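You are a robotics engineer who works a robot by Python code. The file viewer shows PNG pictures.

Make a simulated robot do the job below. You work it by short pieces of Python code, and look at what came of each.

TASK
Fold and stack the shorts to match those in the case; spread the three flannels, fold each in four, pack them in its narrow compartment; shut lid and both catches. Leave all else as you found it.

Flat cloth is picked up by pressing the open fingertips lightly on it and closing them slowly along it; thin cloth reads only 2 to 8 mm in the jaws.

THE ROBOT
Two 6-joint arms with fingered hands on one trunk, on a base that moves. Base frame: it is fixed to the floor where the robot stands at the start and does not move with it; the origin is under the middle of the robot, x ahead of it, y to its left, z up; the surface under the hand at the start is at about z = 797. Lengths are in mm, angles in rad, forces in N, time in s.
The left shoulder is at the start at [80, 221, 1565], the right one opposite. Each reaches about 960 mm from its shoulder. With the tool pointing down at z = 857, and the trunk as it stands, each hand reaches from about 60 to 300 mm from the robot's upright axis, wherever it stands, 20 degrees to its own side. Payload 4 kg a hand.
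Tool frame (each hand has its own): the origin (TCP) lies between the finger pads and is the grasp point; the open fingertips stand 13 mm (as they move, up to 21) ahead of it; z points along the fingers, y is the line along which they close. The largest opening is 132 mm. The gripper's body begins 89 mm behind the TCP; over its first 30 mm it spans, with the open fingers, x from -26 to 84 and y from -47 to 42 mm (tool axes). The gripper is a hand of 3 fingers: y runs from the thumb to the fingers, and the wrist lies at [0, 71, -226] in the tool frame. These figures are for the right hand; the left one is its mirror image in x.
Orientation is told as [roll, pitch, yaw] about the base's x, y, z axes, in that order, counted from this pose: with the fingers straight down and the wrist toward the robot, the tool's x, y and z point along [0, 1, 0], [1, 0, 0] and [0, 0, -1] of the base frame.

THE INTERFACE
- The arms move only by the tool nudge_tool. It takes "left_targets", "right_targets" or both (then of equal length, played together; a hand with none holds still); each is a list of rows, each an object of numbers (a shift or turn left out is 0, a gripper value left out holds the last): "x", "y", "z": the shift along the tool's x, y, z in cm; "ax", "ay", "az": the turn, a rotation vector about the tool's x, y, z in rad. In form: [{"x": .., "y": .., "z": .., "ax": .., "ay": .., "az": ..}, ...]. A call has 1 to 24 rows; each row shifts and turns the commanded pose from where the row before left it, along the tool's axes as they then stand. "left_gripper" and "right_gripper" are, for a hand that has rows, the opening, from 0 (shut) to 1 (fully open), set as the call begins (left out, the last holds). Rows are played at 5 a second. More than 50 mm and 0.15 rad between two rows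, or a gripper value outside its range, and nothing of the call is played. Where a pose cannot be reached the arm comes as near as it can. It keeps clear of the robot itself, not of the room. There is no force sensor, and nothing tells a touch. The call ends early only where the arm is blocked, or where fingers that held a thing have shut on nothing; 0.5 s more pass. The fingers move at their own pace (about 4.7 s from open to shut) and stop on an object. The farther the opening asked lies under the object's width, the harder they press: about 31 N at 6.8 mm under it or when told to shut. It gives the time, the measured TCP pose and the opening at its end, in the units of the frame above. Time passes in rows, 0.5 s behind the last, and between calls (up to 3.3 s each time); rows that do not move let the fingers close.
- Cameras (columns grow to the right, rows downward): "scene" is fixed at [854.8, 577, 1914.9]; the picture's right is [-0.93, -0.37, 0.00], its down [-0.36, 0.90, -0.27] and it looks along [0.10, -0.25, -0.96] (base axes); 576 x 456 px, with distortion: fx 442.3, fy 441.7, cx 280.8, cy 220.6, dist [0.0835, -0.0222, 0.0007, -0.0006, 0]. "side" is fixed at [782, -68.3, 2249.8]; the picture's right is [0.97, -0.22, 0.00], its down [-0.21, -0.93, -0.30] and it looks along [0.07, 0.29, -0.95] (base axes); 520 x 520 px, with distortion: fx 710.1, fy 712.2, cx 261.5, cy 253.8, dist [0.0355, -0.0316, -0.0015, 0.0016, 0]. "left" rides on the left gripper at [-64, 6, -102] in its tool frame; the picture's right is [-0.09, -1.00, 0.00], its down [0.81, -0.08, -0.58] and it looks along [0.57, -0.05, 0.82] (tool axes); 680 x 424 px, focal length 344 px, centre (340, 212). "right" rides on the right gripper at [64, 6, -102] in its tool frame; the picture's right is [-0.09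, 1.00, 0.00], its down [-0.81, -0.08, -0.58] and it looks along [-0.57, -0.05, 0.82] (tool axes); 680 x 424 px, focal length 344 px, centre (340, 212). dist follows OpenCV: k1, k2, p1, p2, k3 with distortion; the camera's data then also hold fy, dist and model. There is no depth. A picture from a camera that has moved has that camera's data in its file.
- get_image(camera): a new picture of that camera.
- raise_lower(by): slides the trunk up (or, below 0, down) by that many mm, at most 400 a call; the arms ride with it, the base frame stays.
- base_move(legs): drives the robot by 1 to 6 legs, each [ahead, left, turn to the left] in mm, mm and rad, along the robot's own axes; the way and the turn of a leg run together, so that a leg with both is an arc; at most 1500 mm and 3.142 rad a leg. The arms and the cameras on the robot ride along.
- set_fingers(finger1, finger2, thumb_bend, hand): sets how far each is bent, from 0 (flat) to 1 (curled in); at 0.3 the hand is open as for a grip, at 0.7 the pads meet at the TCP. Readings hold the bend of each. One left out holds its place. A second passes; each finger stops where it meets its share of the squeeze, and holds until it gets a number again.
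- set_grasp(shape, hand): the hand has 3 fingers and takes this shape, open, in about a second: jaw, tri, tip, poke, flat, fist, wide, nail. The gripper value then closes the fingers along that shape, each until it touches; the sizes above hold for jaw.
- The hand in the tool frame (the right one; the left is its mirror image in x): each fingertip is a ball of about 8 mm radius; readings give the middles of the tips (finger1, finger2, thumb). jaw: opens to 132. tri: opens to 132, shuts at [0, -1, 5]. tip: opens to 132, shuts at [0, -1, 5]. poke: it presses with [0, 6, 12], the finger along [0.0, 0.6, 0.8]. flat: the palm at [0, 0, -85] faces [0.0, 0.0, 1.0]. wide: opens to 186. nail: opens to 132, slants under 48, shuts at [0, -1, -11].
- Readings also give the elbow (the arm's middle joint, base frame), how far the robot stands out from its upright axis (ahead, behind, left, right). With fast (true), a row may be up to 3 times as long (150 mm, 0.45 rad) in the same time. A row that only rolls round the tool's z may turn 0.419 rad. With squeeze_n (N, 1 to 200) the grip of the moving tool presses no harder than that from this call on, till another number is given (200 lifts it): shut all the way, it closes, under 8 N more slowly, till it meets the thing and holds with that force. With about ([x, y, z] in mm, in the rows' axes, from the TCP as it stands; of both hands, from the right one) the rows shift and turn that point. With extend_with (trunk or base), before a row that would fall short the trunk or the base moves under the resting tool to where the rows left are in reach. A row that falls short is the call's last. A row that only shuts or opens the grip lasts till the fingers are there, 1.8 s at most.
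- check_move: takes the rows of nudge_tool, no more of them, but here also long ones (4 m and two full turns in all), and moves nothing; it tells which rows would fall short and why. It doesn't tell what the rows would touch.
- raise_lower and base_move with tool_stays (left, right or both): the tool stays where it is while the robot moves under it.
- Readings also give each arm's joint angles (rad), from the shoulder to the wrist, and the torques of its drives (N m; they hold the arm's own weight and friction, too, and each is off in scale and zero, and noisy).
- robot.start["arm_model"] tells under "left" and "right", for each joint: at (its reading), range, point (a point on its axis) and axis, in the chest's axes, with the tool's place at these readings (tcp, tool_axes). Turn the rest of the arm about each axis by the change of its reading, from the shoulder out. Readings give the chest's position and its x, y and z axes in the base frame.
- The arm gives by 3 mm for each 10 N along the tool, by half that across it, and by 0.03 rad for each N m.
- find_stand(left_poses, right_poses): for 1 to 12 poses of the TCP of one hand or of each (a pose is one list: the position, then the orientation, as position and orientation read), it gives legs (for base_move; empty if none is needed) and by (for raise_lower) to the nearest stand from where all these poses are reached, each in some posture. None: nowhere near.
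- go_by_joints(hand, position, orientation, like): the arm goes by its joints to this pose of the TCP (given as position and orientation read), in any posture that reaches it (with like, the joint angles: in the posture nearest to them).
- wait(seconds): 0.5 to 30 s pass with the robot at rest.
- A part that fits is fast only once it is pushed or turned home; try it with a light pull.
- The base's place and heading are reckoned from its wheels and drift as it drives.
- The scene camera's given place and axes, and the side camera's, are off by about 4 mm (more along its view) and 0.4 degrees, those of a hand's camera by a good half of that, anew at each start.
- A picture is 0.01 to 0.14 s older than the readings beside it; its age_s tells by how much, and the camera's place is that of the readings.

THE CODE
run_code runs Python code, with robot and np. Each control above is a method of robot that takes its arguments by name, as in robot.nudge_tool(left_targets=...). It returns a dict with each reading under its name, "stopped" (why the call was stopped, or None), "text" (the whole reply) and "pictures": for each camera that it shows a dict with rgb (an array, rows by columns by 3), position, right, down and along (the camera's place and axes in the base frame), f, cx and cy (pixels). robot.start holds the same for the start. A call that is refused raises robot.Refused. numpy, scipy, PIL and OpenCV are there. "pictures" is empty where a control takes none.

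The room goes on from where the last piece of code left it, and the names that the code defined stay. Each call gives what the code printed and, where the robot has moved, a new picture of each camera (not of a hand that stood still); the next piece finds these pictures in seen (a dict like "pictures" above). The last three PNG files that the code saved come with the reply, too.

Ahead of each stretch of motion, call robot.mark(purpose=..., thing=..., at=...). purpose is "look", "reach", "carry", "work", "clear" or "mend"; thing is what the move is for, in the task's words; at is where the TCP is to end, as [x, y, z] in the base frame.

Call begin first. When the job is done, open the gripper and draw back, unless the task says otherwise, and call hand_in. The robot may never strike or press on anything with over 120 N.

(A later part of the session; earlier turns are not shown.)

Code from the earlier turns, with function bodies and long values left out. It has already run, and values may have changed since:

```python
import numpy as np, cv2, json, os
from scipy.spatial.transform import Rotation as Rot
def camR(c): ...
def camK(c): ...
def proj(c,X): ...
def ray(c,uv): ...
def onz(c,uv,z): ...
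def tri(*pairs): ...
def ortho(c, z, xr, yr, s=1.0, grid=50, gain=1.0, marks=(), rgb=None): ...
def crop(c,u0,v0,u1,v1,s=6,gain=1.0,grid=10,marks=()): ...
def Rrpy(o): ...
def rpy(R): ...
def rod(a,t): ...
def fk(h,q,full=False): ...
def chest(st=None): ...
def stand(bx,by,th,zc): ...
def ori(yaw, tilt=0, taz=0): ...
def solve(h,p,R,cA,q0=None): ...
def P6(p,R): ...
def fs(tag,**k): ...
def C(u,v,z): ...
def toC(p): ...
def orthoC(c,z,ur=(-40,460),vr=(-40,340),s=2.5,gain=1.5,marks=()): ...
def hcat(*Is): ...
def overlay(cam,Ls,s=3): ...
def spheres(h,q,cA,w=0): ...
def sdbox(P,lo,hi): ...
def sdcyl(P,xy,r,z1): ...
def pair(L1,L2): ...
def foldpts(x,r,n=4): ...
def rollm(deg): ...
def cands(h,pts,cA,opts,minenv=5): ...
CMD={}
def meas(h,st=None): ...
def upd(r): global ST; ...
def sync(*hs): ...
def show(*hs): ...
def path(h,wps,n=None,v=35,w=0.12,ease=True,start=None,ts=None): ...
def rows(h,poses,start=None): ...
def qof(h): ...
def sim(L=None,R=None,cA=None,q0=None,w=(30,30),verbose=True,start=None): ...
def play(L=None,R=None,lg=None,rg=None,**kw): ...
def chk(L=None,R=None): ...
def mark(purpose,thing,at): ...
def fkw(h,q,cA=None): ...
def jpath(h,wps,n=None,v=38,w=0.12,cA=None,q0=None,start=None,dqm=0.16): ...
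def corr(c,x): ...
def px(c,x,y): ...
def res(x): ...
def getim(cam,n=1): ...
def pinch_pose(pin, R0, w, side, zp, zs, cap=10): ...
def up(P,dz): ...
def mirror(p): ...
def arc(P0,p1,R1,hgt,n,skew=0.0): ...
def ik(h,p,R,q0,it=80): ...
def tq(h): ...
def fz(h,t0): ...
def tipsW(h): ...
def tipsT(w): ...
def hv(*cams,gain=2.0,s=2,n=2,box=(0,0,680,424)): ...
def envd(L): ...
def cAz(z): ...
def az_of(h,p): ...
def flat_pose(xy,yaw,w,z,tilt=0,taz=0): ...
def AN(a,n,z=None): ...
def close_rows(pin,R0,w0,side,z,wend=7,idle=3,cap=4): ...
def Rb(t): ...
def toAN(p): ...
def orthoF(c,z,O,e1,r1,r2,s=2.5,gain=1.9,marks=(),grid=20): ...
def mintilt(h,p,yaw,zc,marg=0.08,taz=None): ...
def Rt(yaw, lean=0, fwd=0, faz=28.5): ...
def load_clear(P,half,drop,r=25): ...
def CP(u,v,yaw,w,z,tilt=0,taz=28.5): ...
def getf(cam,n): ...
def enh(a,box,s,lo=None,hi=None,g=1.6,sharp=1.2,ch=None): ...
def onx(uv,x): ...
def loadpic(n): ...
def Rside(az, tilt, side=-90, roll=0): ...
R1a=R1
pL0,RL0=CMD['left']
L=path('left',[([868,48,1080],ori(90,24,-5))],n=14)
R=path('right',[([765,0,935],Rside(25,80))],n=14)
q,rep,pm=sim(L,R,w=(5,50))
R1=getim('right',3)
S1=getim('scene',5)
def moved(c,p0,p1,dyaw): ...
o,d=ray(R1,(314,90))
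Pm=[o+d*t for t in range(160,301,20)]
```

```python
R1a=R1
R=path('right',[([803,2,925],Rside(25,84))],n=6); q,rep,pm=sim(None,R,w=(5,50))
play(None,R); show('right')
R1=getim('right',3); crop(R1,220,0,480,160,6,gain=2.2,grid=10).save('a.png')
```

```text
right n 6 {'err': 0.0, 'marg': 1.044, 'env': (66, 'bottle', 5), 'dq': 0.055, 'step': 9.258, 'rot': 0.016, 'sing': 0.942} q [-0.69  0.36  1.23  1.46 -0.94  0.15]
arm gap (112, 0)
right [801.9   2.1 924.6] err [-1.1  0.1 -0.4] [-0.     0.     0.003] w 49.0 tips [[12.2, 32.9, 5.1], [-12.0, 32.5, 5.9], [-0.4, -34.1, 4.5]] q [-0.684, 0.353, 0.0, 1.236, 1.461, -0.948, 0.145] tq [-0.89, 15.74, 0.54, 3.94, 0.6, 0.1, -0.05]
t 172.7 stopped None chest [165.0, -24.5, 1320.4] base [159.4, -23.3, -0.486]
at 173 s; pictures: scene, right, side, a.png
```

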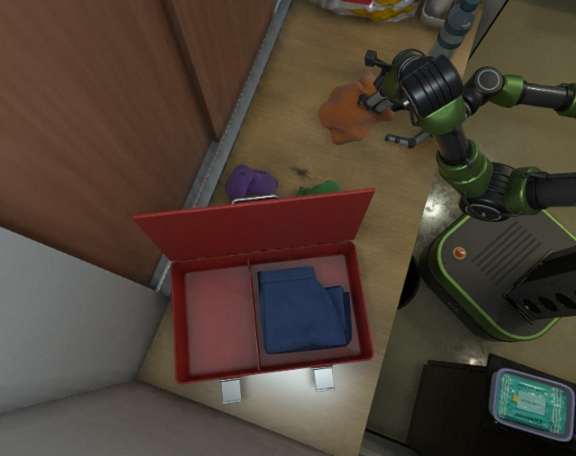

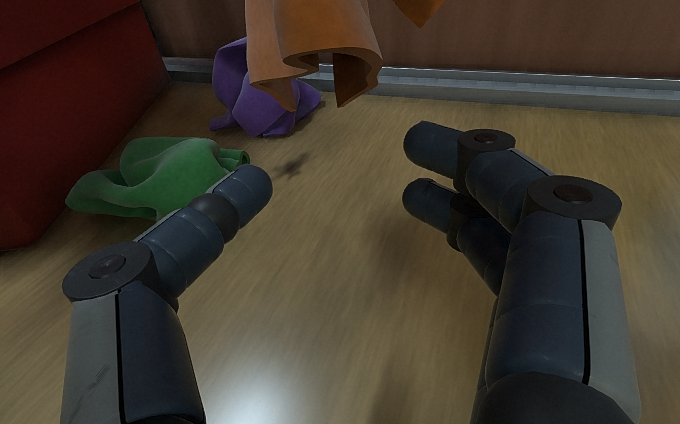

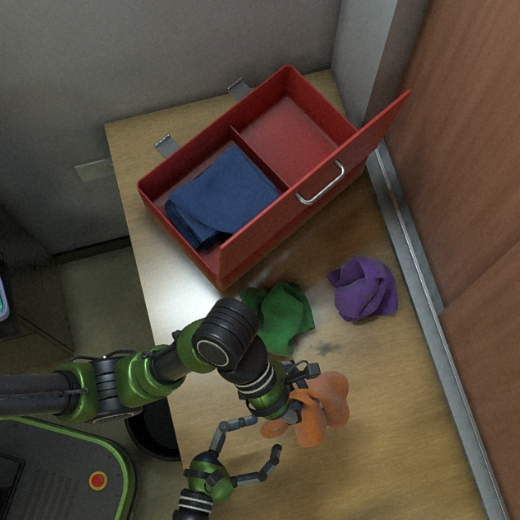

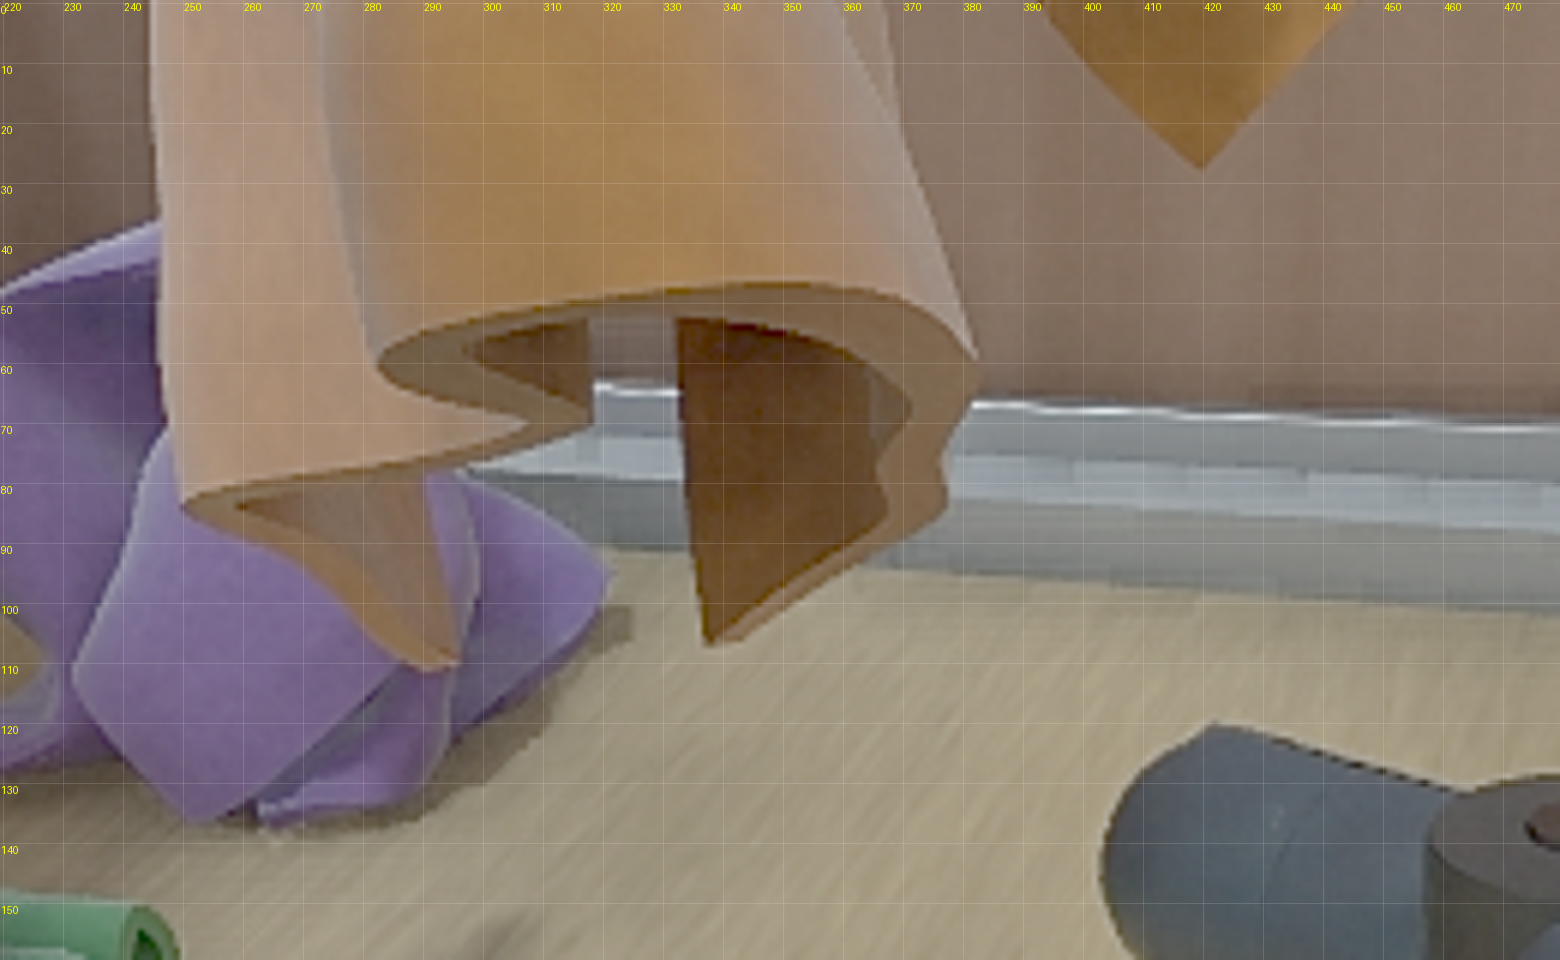

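```python
import inspect
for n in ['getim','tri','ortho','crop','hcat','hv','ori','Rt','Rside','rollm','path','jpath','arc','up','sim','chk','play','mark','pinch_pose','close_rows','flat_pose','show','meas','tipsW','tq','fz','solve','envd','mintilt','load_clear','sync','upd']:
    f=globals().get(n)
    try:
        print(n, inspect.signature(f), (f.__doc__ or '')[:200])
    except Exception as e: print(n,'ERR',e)
print(tri((R1a,(314,89)),(R1,(293,111))))
print(tri((R1a,(363,86)),(R1,(338,107))))
print(tri((R1a,(390,68)),(R1,(367,85))))
print(tri((R1a,(434,15)),(R1,(420,28))))
print(CMD)
```

```text
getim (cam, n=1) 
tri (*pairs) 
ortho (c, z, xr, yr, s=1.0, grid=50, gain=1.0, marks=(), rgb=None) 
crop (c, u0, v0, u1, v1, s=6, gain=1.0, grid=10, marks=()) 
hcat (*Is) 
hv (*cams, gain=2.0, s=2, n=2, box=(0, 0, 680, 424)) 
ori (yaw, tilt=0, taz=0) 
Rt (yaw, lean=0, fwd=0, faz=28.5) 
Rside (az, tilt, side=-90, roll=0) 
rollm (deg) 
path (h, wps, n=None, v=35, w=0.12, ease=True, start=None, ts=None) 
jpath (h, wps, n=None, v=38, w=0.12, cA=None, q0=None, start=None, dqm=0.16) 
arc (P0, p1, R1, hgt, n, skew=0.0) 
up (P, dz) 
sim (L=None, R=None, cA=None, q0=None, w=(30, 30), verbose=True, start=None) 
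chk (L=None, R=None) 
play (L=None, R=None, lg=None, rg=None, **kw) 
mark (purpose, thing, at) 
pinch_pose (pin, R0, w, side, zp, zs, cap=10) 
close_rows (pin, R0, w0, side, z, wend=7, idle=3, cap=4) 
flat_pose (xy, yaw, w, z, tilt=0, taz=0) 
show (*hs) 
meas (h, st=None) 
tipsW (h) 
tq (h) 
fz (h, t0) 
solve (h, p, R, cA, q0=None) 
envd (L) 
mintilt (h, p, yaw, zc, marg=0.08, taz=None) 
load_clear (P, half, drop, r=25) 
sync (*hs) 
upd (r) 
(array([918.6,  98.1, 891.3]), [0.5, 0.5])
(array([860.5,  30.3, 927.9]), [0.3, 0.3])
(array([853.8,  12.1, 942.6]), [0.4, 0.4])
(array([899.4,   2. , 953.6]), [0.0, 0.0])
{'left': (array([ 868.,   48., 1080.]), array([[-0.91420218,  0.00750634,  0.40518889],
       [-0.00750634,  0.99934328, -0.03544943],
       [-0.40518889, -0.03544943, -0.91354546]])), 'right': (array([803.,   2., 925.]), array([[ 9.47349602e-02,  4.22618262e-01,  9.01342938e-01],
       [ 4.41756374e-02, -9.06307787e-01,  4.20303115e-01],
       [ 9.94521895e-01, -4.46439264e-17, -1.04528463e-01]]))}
at 173 s; pictures: none, as the robot has not moved
```

```python
from PIL import Image
S=getim('scene',2); D=getim('side',2); Rr=getim('right',2); Ll=getim('left',2)
def im(c,s=2,g=1.5):
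    return Image.fromarray(np.clip(c['rgb'].astype(float)*g,0,255).astype(np.uint8)).resize((int(c['rgb'].shape[1]*s),int(c['rgb'].shape[0]*s)),Image.LANCZOS)
hcat(im(S,1.6,1.2),im(D,1.4,1.2)).save('a.png')
im(Rr,2,2).save('b.png')
im(Ll,2,2).save('c.png')
```

```text
at 173 s; pictures: a.png, b.png, c.png
```

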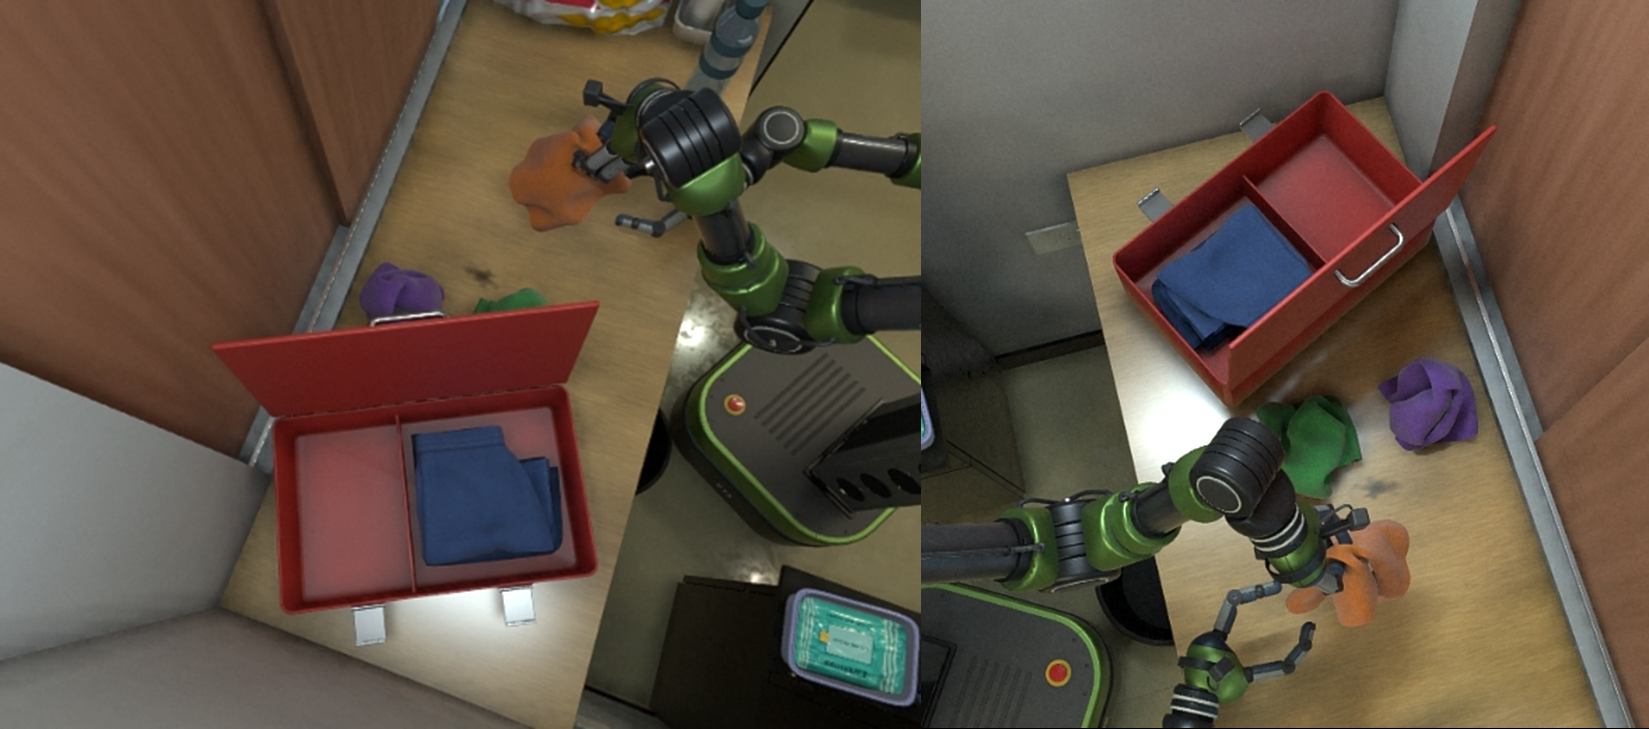

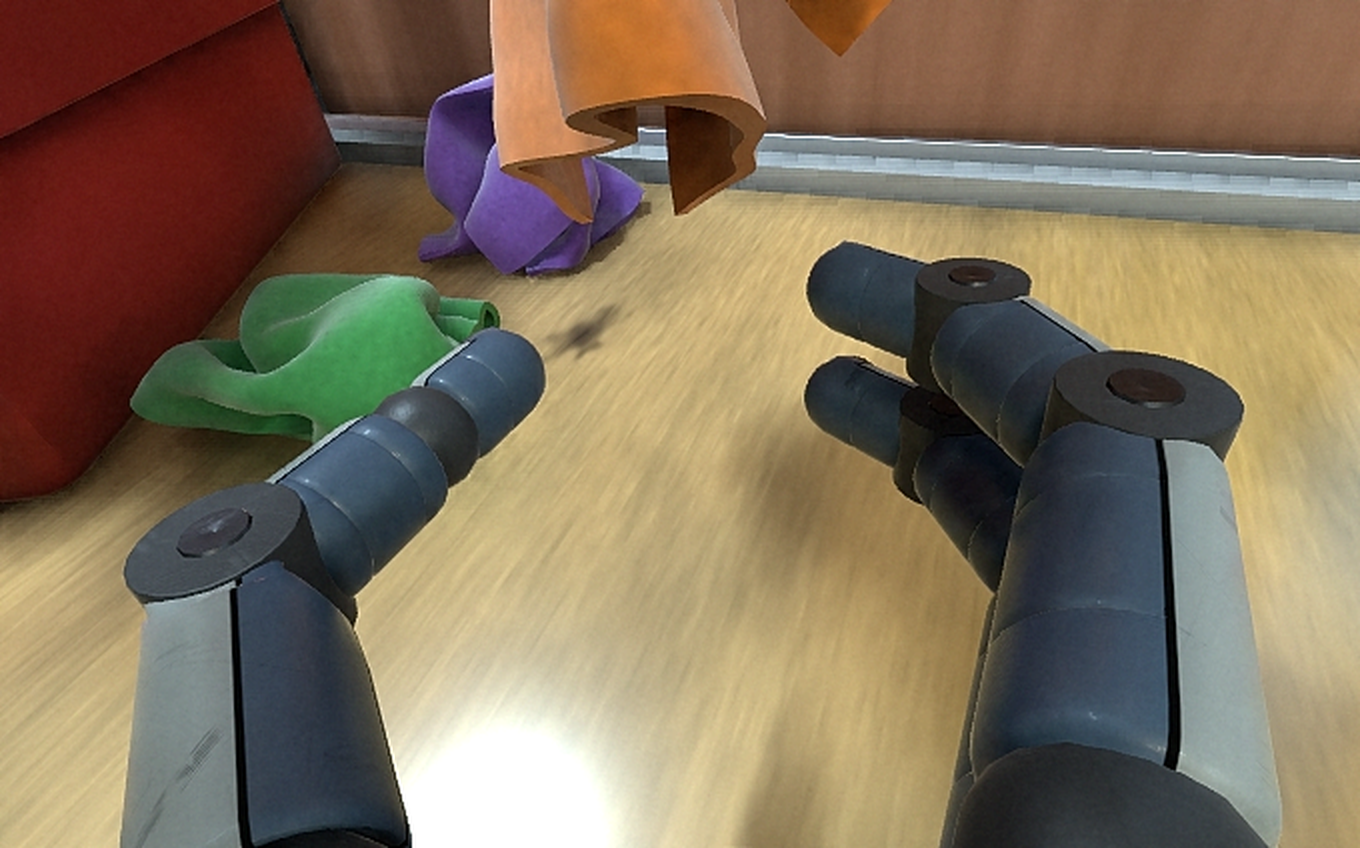

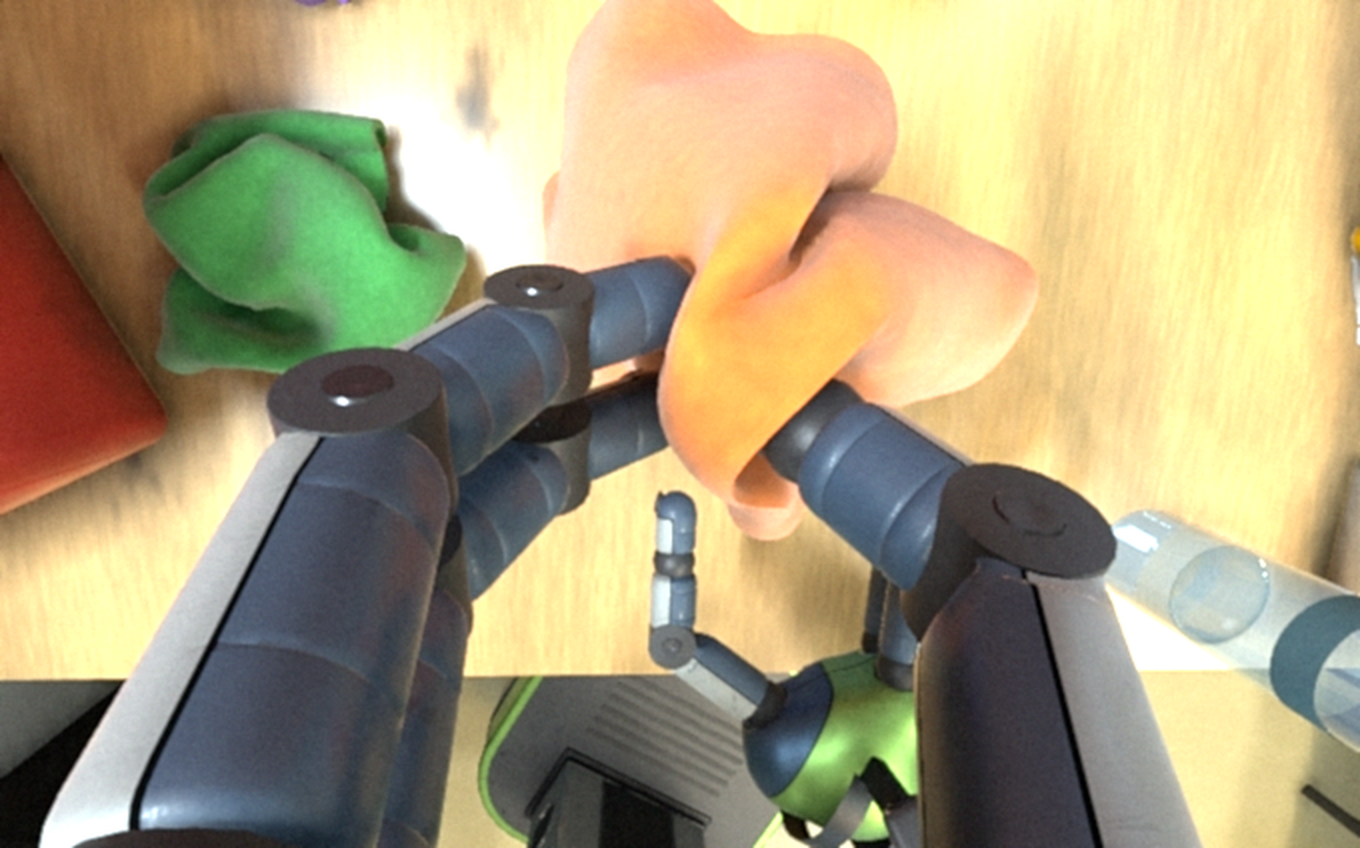

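```python
hcat(crop(R1a,250,0,450,130,4,gain=2,grid=10),crop(R1,230,0,430,130,4,gain=2,grid=10)).save('a.png')
print(R1a['position'],R1['position'])
show()
```

```text
[ 686.1  -42.8 1016.6] [719.3 -42.9 999.4]
left [ 868.4   48.6 1079.6] err [ 0.4  0.6 -0.4] [ 0.002  0.003 -0.004] w 0.0 tips [[-12.7, 4.3, 4.8], [11.7, 4.9, 5.9], [-0.4, -10.0, 3.5]] q [0.473, 0.536, 0.0, 2.039, 0.813, -1.99, 1.997] tq [-0.54, 17.02, -0.54, 6.59, 0.68, 0.78, -0.14]
right [801.9   2.1 924.6] err [-1.1  0.1 -0.4] [-0.     0.     0.003] w 49.0 tips [[12.2, 32.9, 5.1], [-12.0, 32.5, 5.9], [-0.4, -34.1, 4.5]] q [-0.684, 0.353, 0.0, 1.236, 1.461, -0.948, 0.145] tq [-0.89, 15.74, 0.54, 3.94, 0.6, 0.1, -0.05]
t 172.7 stopped None chest [165.0, -24.5, 1320.4] base [159.4, -23.3, -0.486]
at 173 s; pictures: a.png
```

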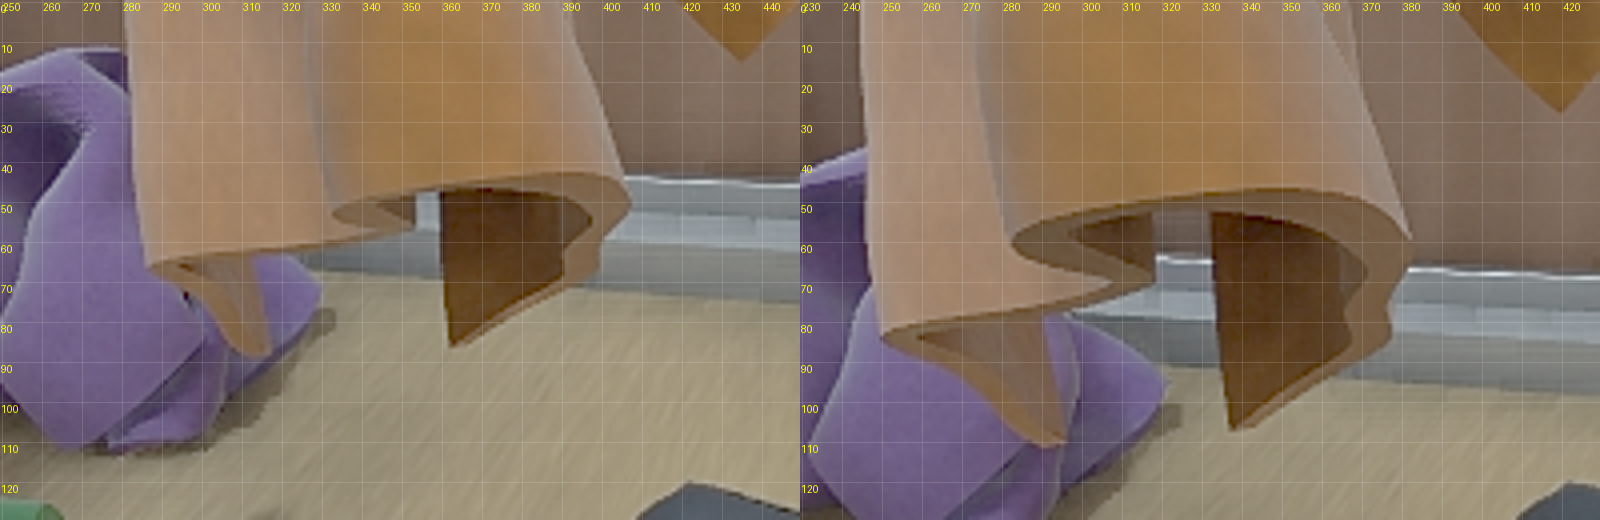

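```python
for a,b in [((286,66),(250,84)),((353,57),(318,70)),((333,53),(283,61)),((375,44),(335,48)),((405,50),(381,59)),((398,66),(376,84)),((362,86),(337,107))]:
    print(a,tri((R1a,a),(R1,b)))
```

```text
(286, 66) (array([855.9,  76.7, 937.4]), [0.3, 0.3])
(353, 57) (array([832.5,  22.7, 955.6]), [0.4, 0.4])
(333, 53) (array([807.2,  19.5, 967.2]), [0.5, 0.5])
(375, 44) (array([809.1,   3.1, 970.8]), [0.5, 0.5])
(405, 50) (array([832.6,  -1.6, 960.4]), [0.7, 0.7])
(398, 66) (array([855.5,   8.6, 942.9]), [0.1, 0.1])
(362, 86) (array([861.2,  31.2, 927.5]), [0.3, 0.3])
at 173 s; pictures: none, as the robot has not moved
```

```python
Rr0=Rside(27,84)
Rp=path('right',[((838,9,931),Rr0),((852,14,947),Rr0)],n=7)
q,rep,pm=sim(None,Rp,w=(5,38))
if rep['right']['err']<1e-3:
    mark('reach','corner of the orange flannel',[852,14,947])
    r=play(None,Rp,rg=36); show('right')
    hv('right').save('a.png')
```

```text
right n 7 {'err': 0.0, 'marg': 0.985, 'env': (58, 'bottle', 3), 'dq': 0.056, 'step': 11.017, 'rot': 0.011, 'sing': 0.948} q [-0.68  0.53  1.02  1.49 -0.98  0.1 ]
arm gap (106, 6)
right [851.   13.5 946.8] err [-1.  -0.5 -0.2] [0.001 0.003 0.001] w 35.6 tips [[12.8, 25.4, 5.2], [-12.1, 26.4, 4.8], [-0.3, -27.4, 3.2]] q [-0.675, 0.524, 0.0, 1.033, 1.484, -0.984, 0.103] tq [-0.45, 18.28, -0.25, 2.81, 0.5, -0.17, 0.14]
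t 174.4 stopped None chest [165.2, -24.5, 1320.5] base [159.3, -23.3, -0.486]
at 175 s; pictures: scene, right, side, a.png
```

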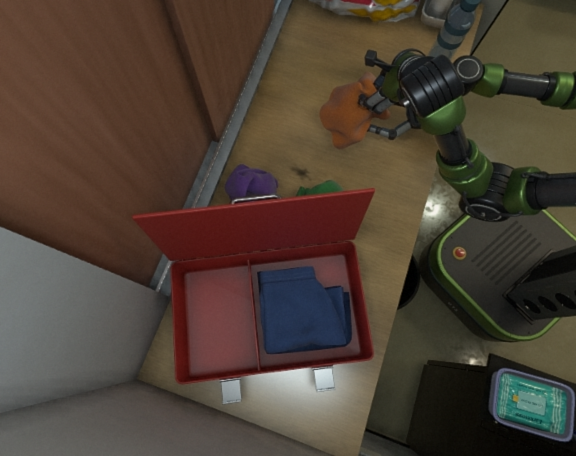

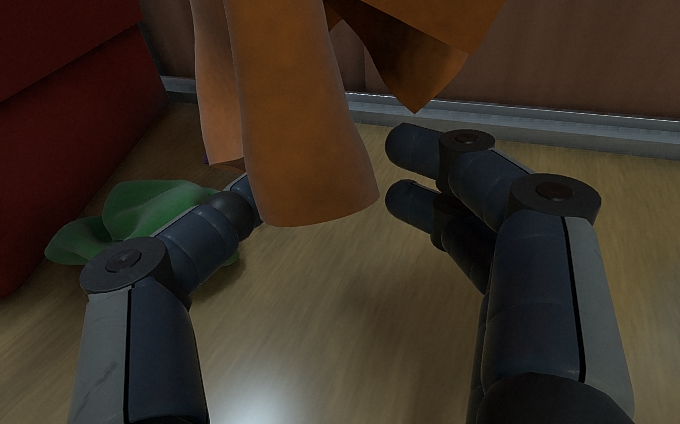

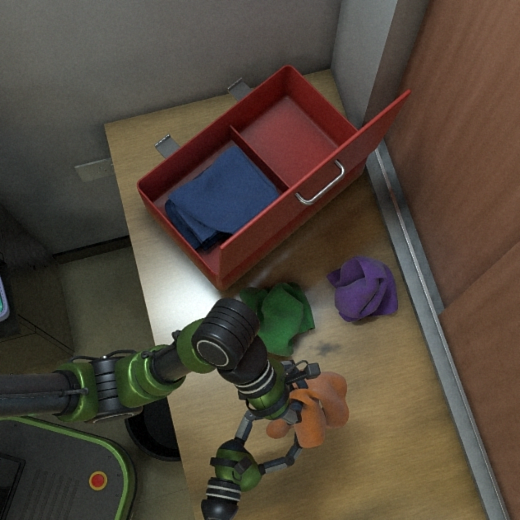

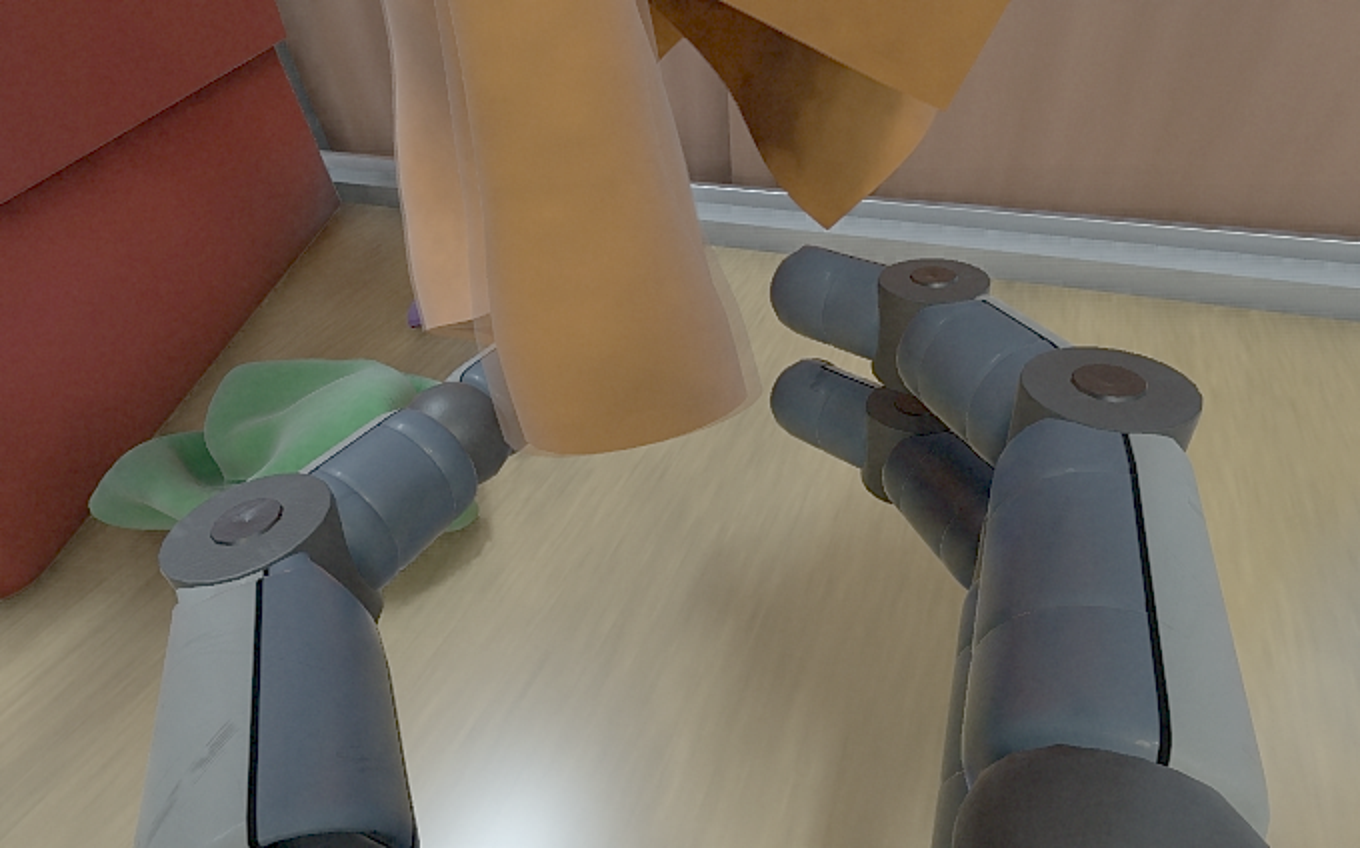

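```python
R2=getim('right',1)
pts=[(899.4,2,953.6),(855.9,76.7,937.4),(832.5,22.7,955.6),(807.2,19.5,967.2),(809.1,3.1,970.8),(832.6,-1.6,960.4),(855.5,8.6,942.9),(861.2,31.2,927.5)]
for p in pts: print(p,np.round(proj(R2,np.array(p)),0))
crop(R2,150,0,550,300,3,gain=2.2,grid=20,marks=[np.array(p) for p in pts]).save('a.png')
```

```text
(899.4, 2, 953.6) [416. 120.]
(855.9, 76.7, 937.4) [222. 176.]
(832.5, 22.7, 955.6) [286. 203.]
(807.2, 19.5, 967.2) [228. 234.]
(809.1, 3.1, 970.8) [288. 236.]
(832.6, -1.6, 960.4) [356. 210.]
(855.5, 8.6, 942.9) [360. 200.]
(861.2, 31.2, 927.5) [319. 209.]
at 175 s; pictures: a.png
```

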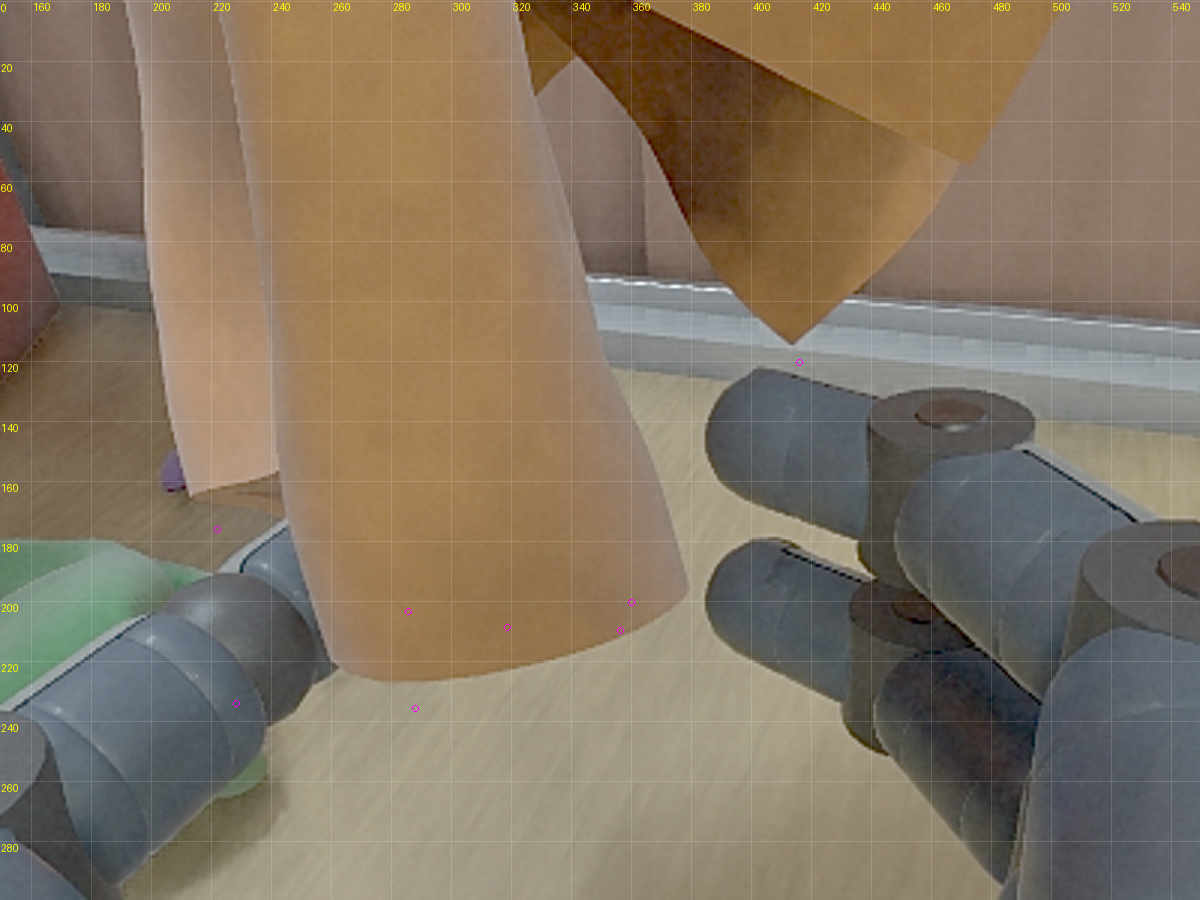

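```python
p=np.array([856,14,950.])
Rp=[(np.array([854,14,949.]),Rr0)]+[(p,Rr0)]*8
r=play(None,Rp,rg=0); show('right')
hv('right').save('a.png')
```

```text
right [855.4  14.1 949.8] err [-0.6  0.1 -0.2] [0.001 0.003 0.001] w 0.0 tips [[11.6, 6.5, 6.0], [-11.4, 2.9, 5.8], [-0.3, -6.7, 3.4]] q [-0.675, 0.538, 0.0, 1.019, 1.485, -0.984, 0.103] tq [-0.48, 18.41, 0.12, 3.41, 0.53, -0.14, -0.06]
t 177.6 stopped None chest [165.2, -24.5, 1320.4] base [159.4, -23.3, -0.486]
at 178 s; pictures: scene, right, side, a.png
```

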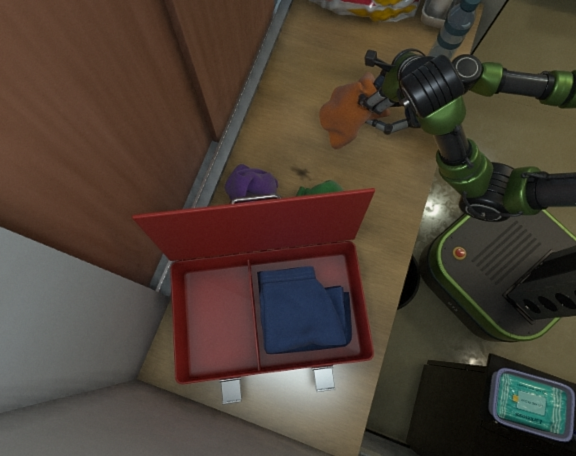

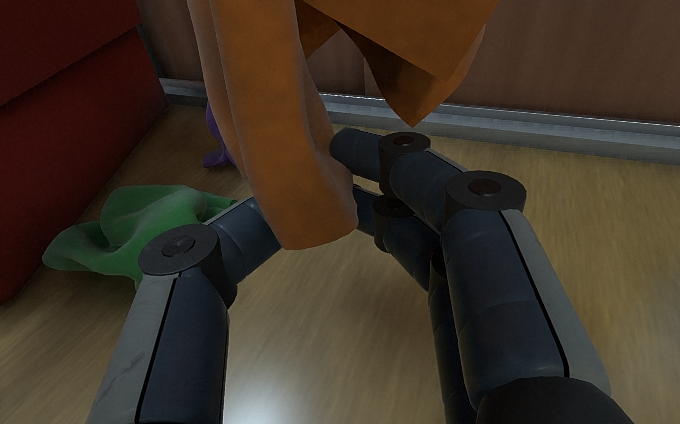

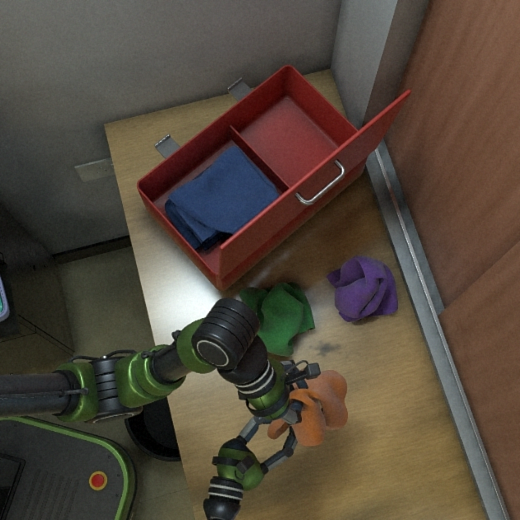

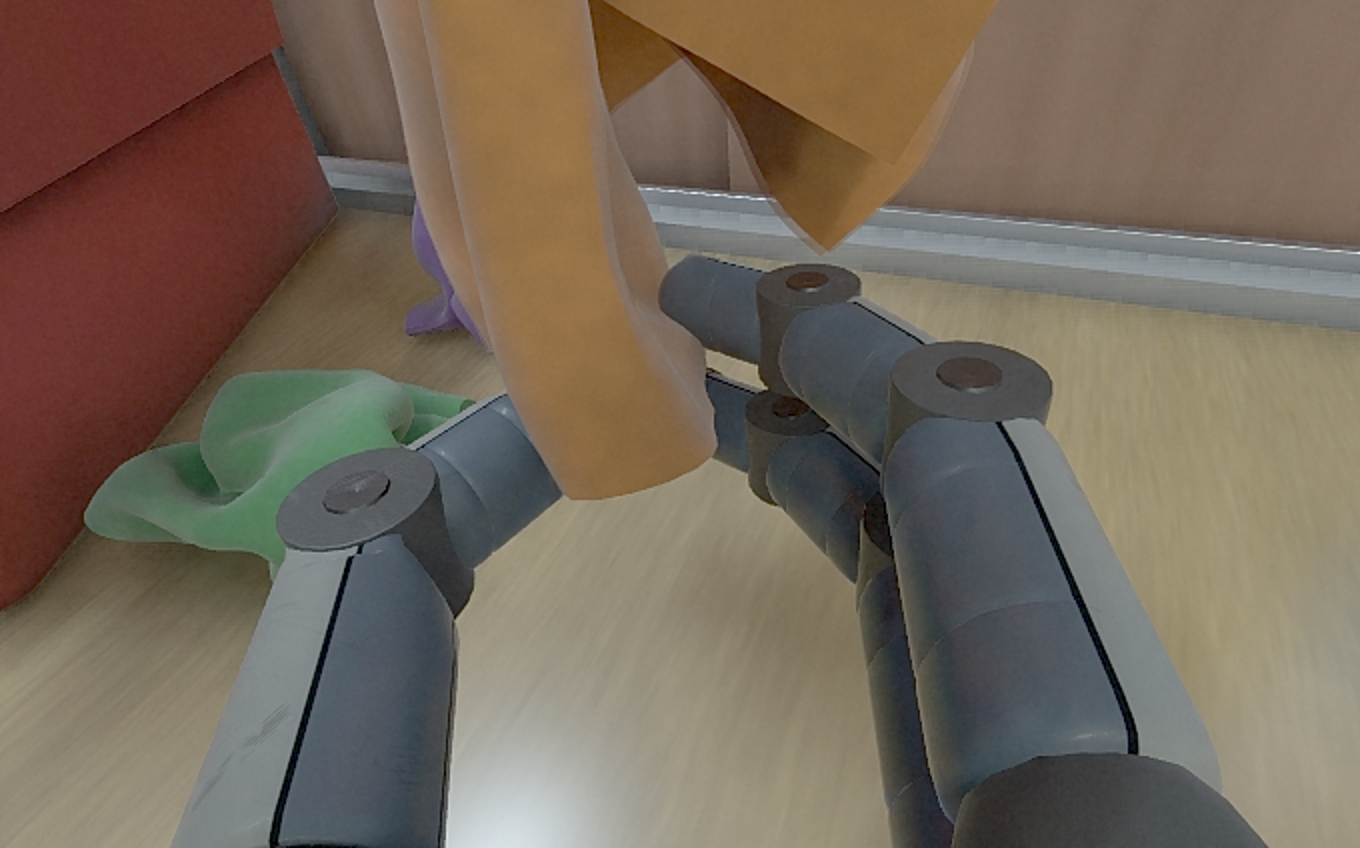

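```python
print([ (j['range']) for j in robot.start['arm_model']['right']['joints']] if 'joints' in robot.start['arm_model']['right'] else robot.start['arm_model']['right'].keys())
RL=CMD['left'][1]
R1p=path('right',[((862,-45,1015),Rside(24,70))],n=8)
L1p=path('left',[((900,72,1040),RL)],n=8)
print([round(np.linalg.norm(a[0]-b[0])) for a,b in zip(R1p,L1p)])
q,rep,pm=sim(L1p,R1p,w=(5,5))
R2p=path('right',[((862,-47,1017),Rside(24,70)),((868,-55,1060),Rside(22,68)),((880,-60,1195),Rside(20,66))],n=16,start=R1p[-1],ts=[3,7,16])
L2p=path('left',[((900,74,1041),RL),((880,110,1060),ori(85,30,-10)),((790,110,1010),Rside(-25,60,90)),((745,70,955),Rside(-35,82,90))],n=16,start=L1p[-1],ts=[3,6,11,16])
q,rep,pm=sim(L2p,R2p,q0=q,w=(55,5),start={'left':L1p[-1],'right':R1p[-1]})
```

```text
dict_keys(['at', 'range', 'point', 'axis', 'slides', 'tcp', 'tool_axes'])
[130, 122, 114, 111, 112, 116, 122, 126]
left n 8 {'err': 0.0, 'marg': 0.028, 'env': (85, 'lid', 7), 'dq': 0.023, 'step': 9.051, 'rot': 0.0, 'sing': 1.902} q [ 0.52  0.52  1.9   0.8  -1.9   1.86]
right n 8 {'err': 0.0, 'marg': 0.831, 'env': (11, 'bottle', 7), 'dq': 0.108, 'step': 14.078, 'rot': 0.04, 'sing': 0.99} q [-0.6   0.57  1.32  1.12 -1.18  0.71]
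arm gap (74, 4)
left n 16 {'err': 0.0, 'marg': 0.044, 'env': (41, 'lid', 6), 'dq': 0.211, 'step': 27.959, 'rot': 0.139, 'sing': 1.768} q [ 0.92 -0.23  2.03  1.5  -1.77  0.31]
right n 16 {'err': 0.0, 'marg': 0.628, 'env': (10, 'bottle', 2), 'dq': 0.049, 'step': 18.861, 'rot': 0.014, 'sing': 1.176} q [-0.59  0.82  1.47  0.94 -1.38  1.15]
arm gap (64, 0)
at 178 s; pictures: none, as the robot has not moved
```

```python
print(np.round(robot.start['arm_model']['right']['range'],2))
R1p=path('right',[((858,-32,1012),Rside(16,72))],n=7)
L1p=path('left',[((900,85,1045),RL)],n=7)
print([round(np.linalg.norm(a[0]-b[0])) for a,b in zip(R1p,L1p)])
q,rep,pm=sim(L1p,R1p,w=(5,5))
if max(rep[h]['err'] for h in rep)<1e-3 and pm[0]>30 and rep['right']['env'][0]>30:
    mark('work','orange flannel: spread',[858,-32,1012])
    r=play(L1p,R1p); show()
    hv('right','left',s=1.3).save('a.png')
```

```text
[[-1.87  1.87]
 [-1.15  2.16]
 [ 0.    0.  ]
 [ 0.03  2.57]
 [-2.86  2.86]
 [-2.01  2.01]
 [-3.    3.  ]]
[130, 122, 115, 114, 119, 125, 129]
left n 7 {'err': 0.0, 'marg': 0.027, 'env': (76, 'lid', 6), 'dq': 0.028, 'step': 11.457, 'rot': 0.0, 'sing': 1.922} q [ 0.55  0.53  1.91  0.82 -1.92  1.85]
right n 7 {'err': 0.0, 'marg': 1.014, 'env': (52, 'bottle', 5), 'dq': 0.137, 'step': 14.71, 'rot': 0.054, 'sing': 0.954} q [-0.67  0.5   1.39  1.02 -0.99  0.79]
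arm gap (78, 3)
left [ 900.2   84.7 1044.9] err [ 0.2 -0.3 -0.1] [ 0.003  0.005 -0.006] w 0.0 tips [[-12.7, 4.3, 4.8], [11.7, 4.9, 5.9], [-0.4, -10.0, 3.5]] q [0.552, 0.529, 0.0, 1.908, 0.824, -1.927, 1.854] tq [1.28, 17.77, -0.71, 7.05, 0.32, 0.83, -0.3]
right [ 858.3  -31.7 1011.6] err [ 0.3  0.3 -0.4] [-0.002  0.001  0.004] w 0.0 tips [[11.6, 6.5, 6.0], [-11.5, 4.6, 5.4], [-0.3, -6.7, 3.4]] q [-0.667, 0.499, 0.0, 1.4, 1.021, -0.991, 0.792] tq [0.21, 18.03, 0.18, 3.73, 0.23, 0.77, -0.03]
t 180.3 stopped None chest [165.4, -24.5, 1320.5] base [159.4, -23.3, -0.486]
Traceback (most recent call last):
  File "code98", line 9, in <module>
    hv('right','left',s=1.3).save('a.png')
    ~~^^^^^^^^^^^^^^^^^^^^^^
  File "code26", line 3, in hv
    return hcat(*[crop(getim(c,n),*box,s,gain=gain,grid=0) for c in cams])
                  ~~~~^^^^^^^^^^^^^^^^^^^^^^^^^^^^^^^^^^^^
  File "code2", line 49, in crop
    I=Image.fromarray(a.clip(0,255).astype(np.uint8)).resize(((u1-u0)*s,(v1-v0)*s),Image.BICUBIC); d=ImageDraw.Draw(I,'RGBA')
TypeError: 'float' object cannot be interpreted as an integer
at 181 s; pictures: scene, right, left, side
```

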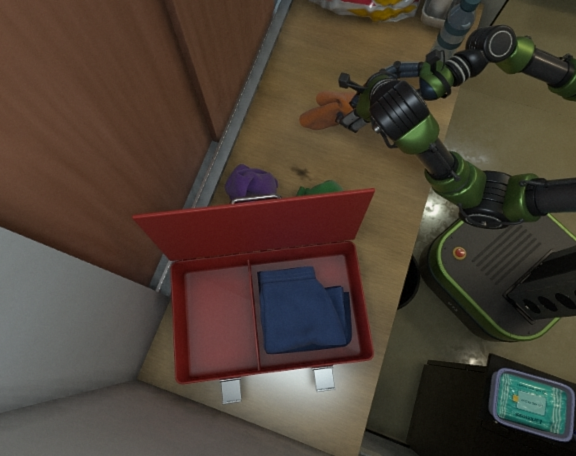

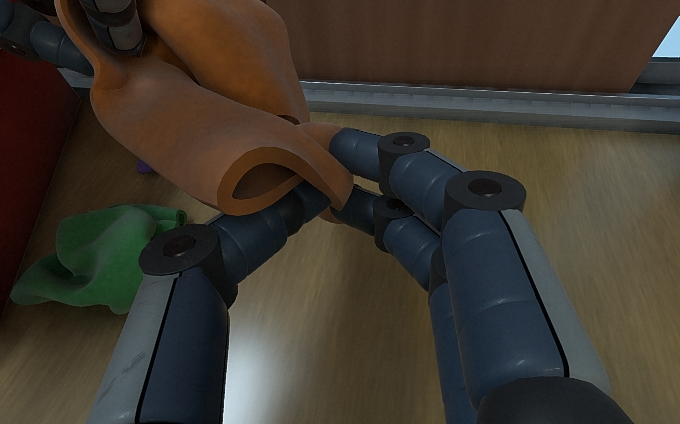

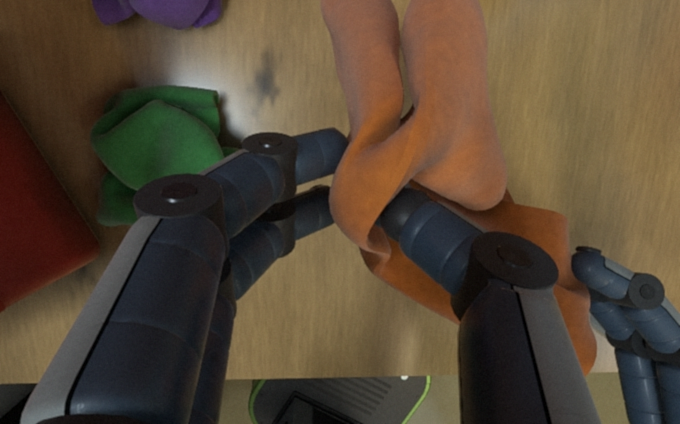

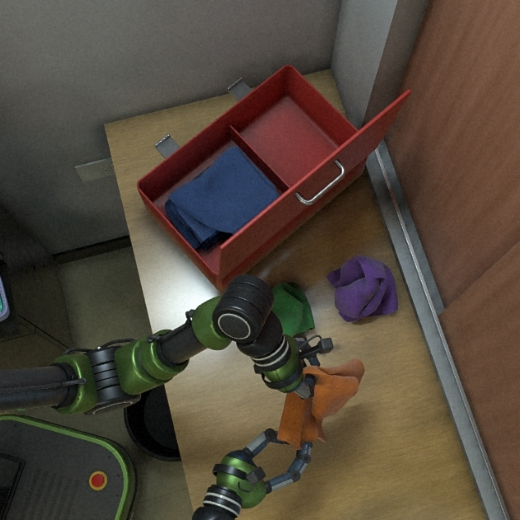

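```python
R2p=path('right',[((858,-33,1014),Rside(16,72)),((866,-45,1060),Rside(15,68)),((880,-60,1195),Rside(15,62))],n=18,ts=[4,8,18])
L2p=path('left',[((899,86,1048),RL),((870,100,1065),ori(85,32,-10)),((785,105,1015),Rside(-25,60,90)),((745,70,965),Rside(-35,82,90))],n=18,ts=[4,7,12.5,18])
q,rep,pm=sim(L2p,R2p,w=(50,5))
if max(rep[h]['err'] for h in rep)<1e-3 and pm[0]>30 and min(rep[h]['env'][0] for h in rep)>30 and rep['left']['rot']<.15:
    mark('reach','next corner of the orange flannel',[745,70,965])
    r=play(L2p,R2p,lg=50); show()
    hv('left').save('a.png')
```

```text
left n 18 {'err': 0.0, 'marg': 0.059, 'env': (56, 'lid', 7), 'dq': 0.188, 'step': 23.181, 'rot': 0.118, 'sing': 1.77} q [ 0.92 -0.23  2.06  1.51 -1.77  0.34]
right n 18 {'err': 0.0, 'marg': 0.625, 'env': (51, 'bottle', 2), 'dq': 0.058, 'step': 16.832, 'rot': 0.02, 'sing': 0.987} q [-0.62  0.84  1.48  0.83 -1.38  1.28]
arm gap (57, 7)
left [744.7  71.  965.2] err [-0.3  1.   0.2] [ 0.001  0.002 -0.004] w 50.8 tips [[-12.5, 33.6, 5.4], [12.1, 34.4, 5.1], [-0.3, -34.2, 4.4]] q [0.925, -0.225, 0.0, 2.058, 1.513, -1.777, 0.335] tq [0.16, 5.24, -0.99, 8.36, 1.26, 0.3, -0.26]
right [ 879.5  -59.9 1194.5] err [-0.5  0.1 -0.5] [ 0.005 -0.001  0.007] w 0.0 tips [[11.6, 6.5, 6.0], [-11.5, 4.6, 5.4], [-0.3, -6.7, 3.4]] q [-0.618, 0.833, 0.0, 1.485, 0.84, -1.384, 1.278] tq [-0.66, 21.4, -0.2, 3.05, 0.41, 1.01, 0.03]
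t 186.0 stopped None chest [164.3, -24.4, 1320.5] base [159.3, -23.3, -0.486]
at 187 s; pictures: scene, right, left, side, a.png
```

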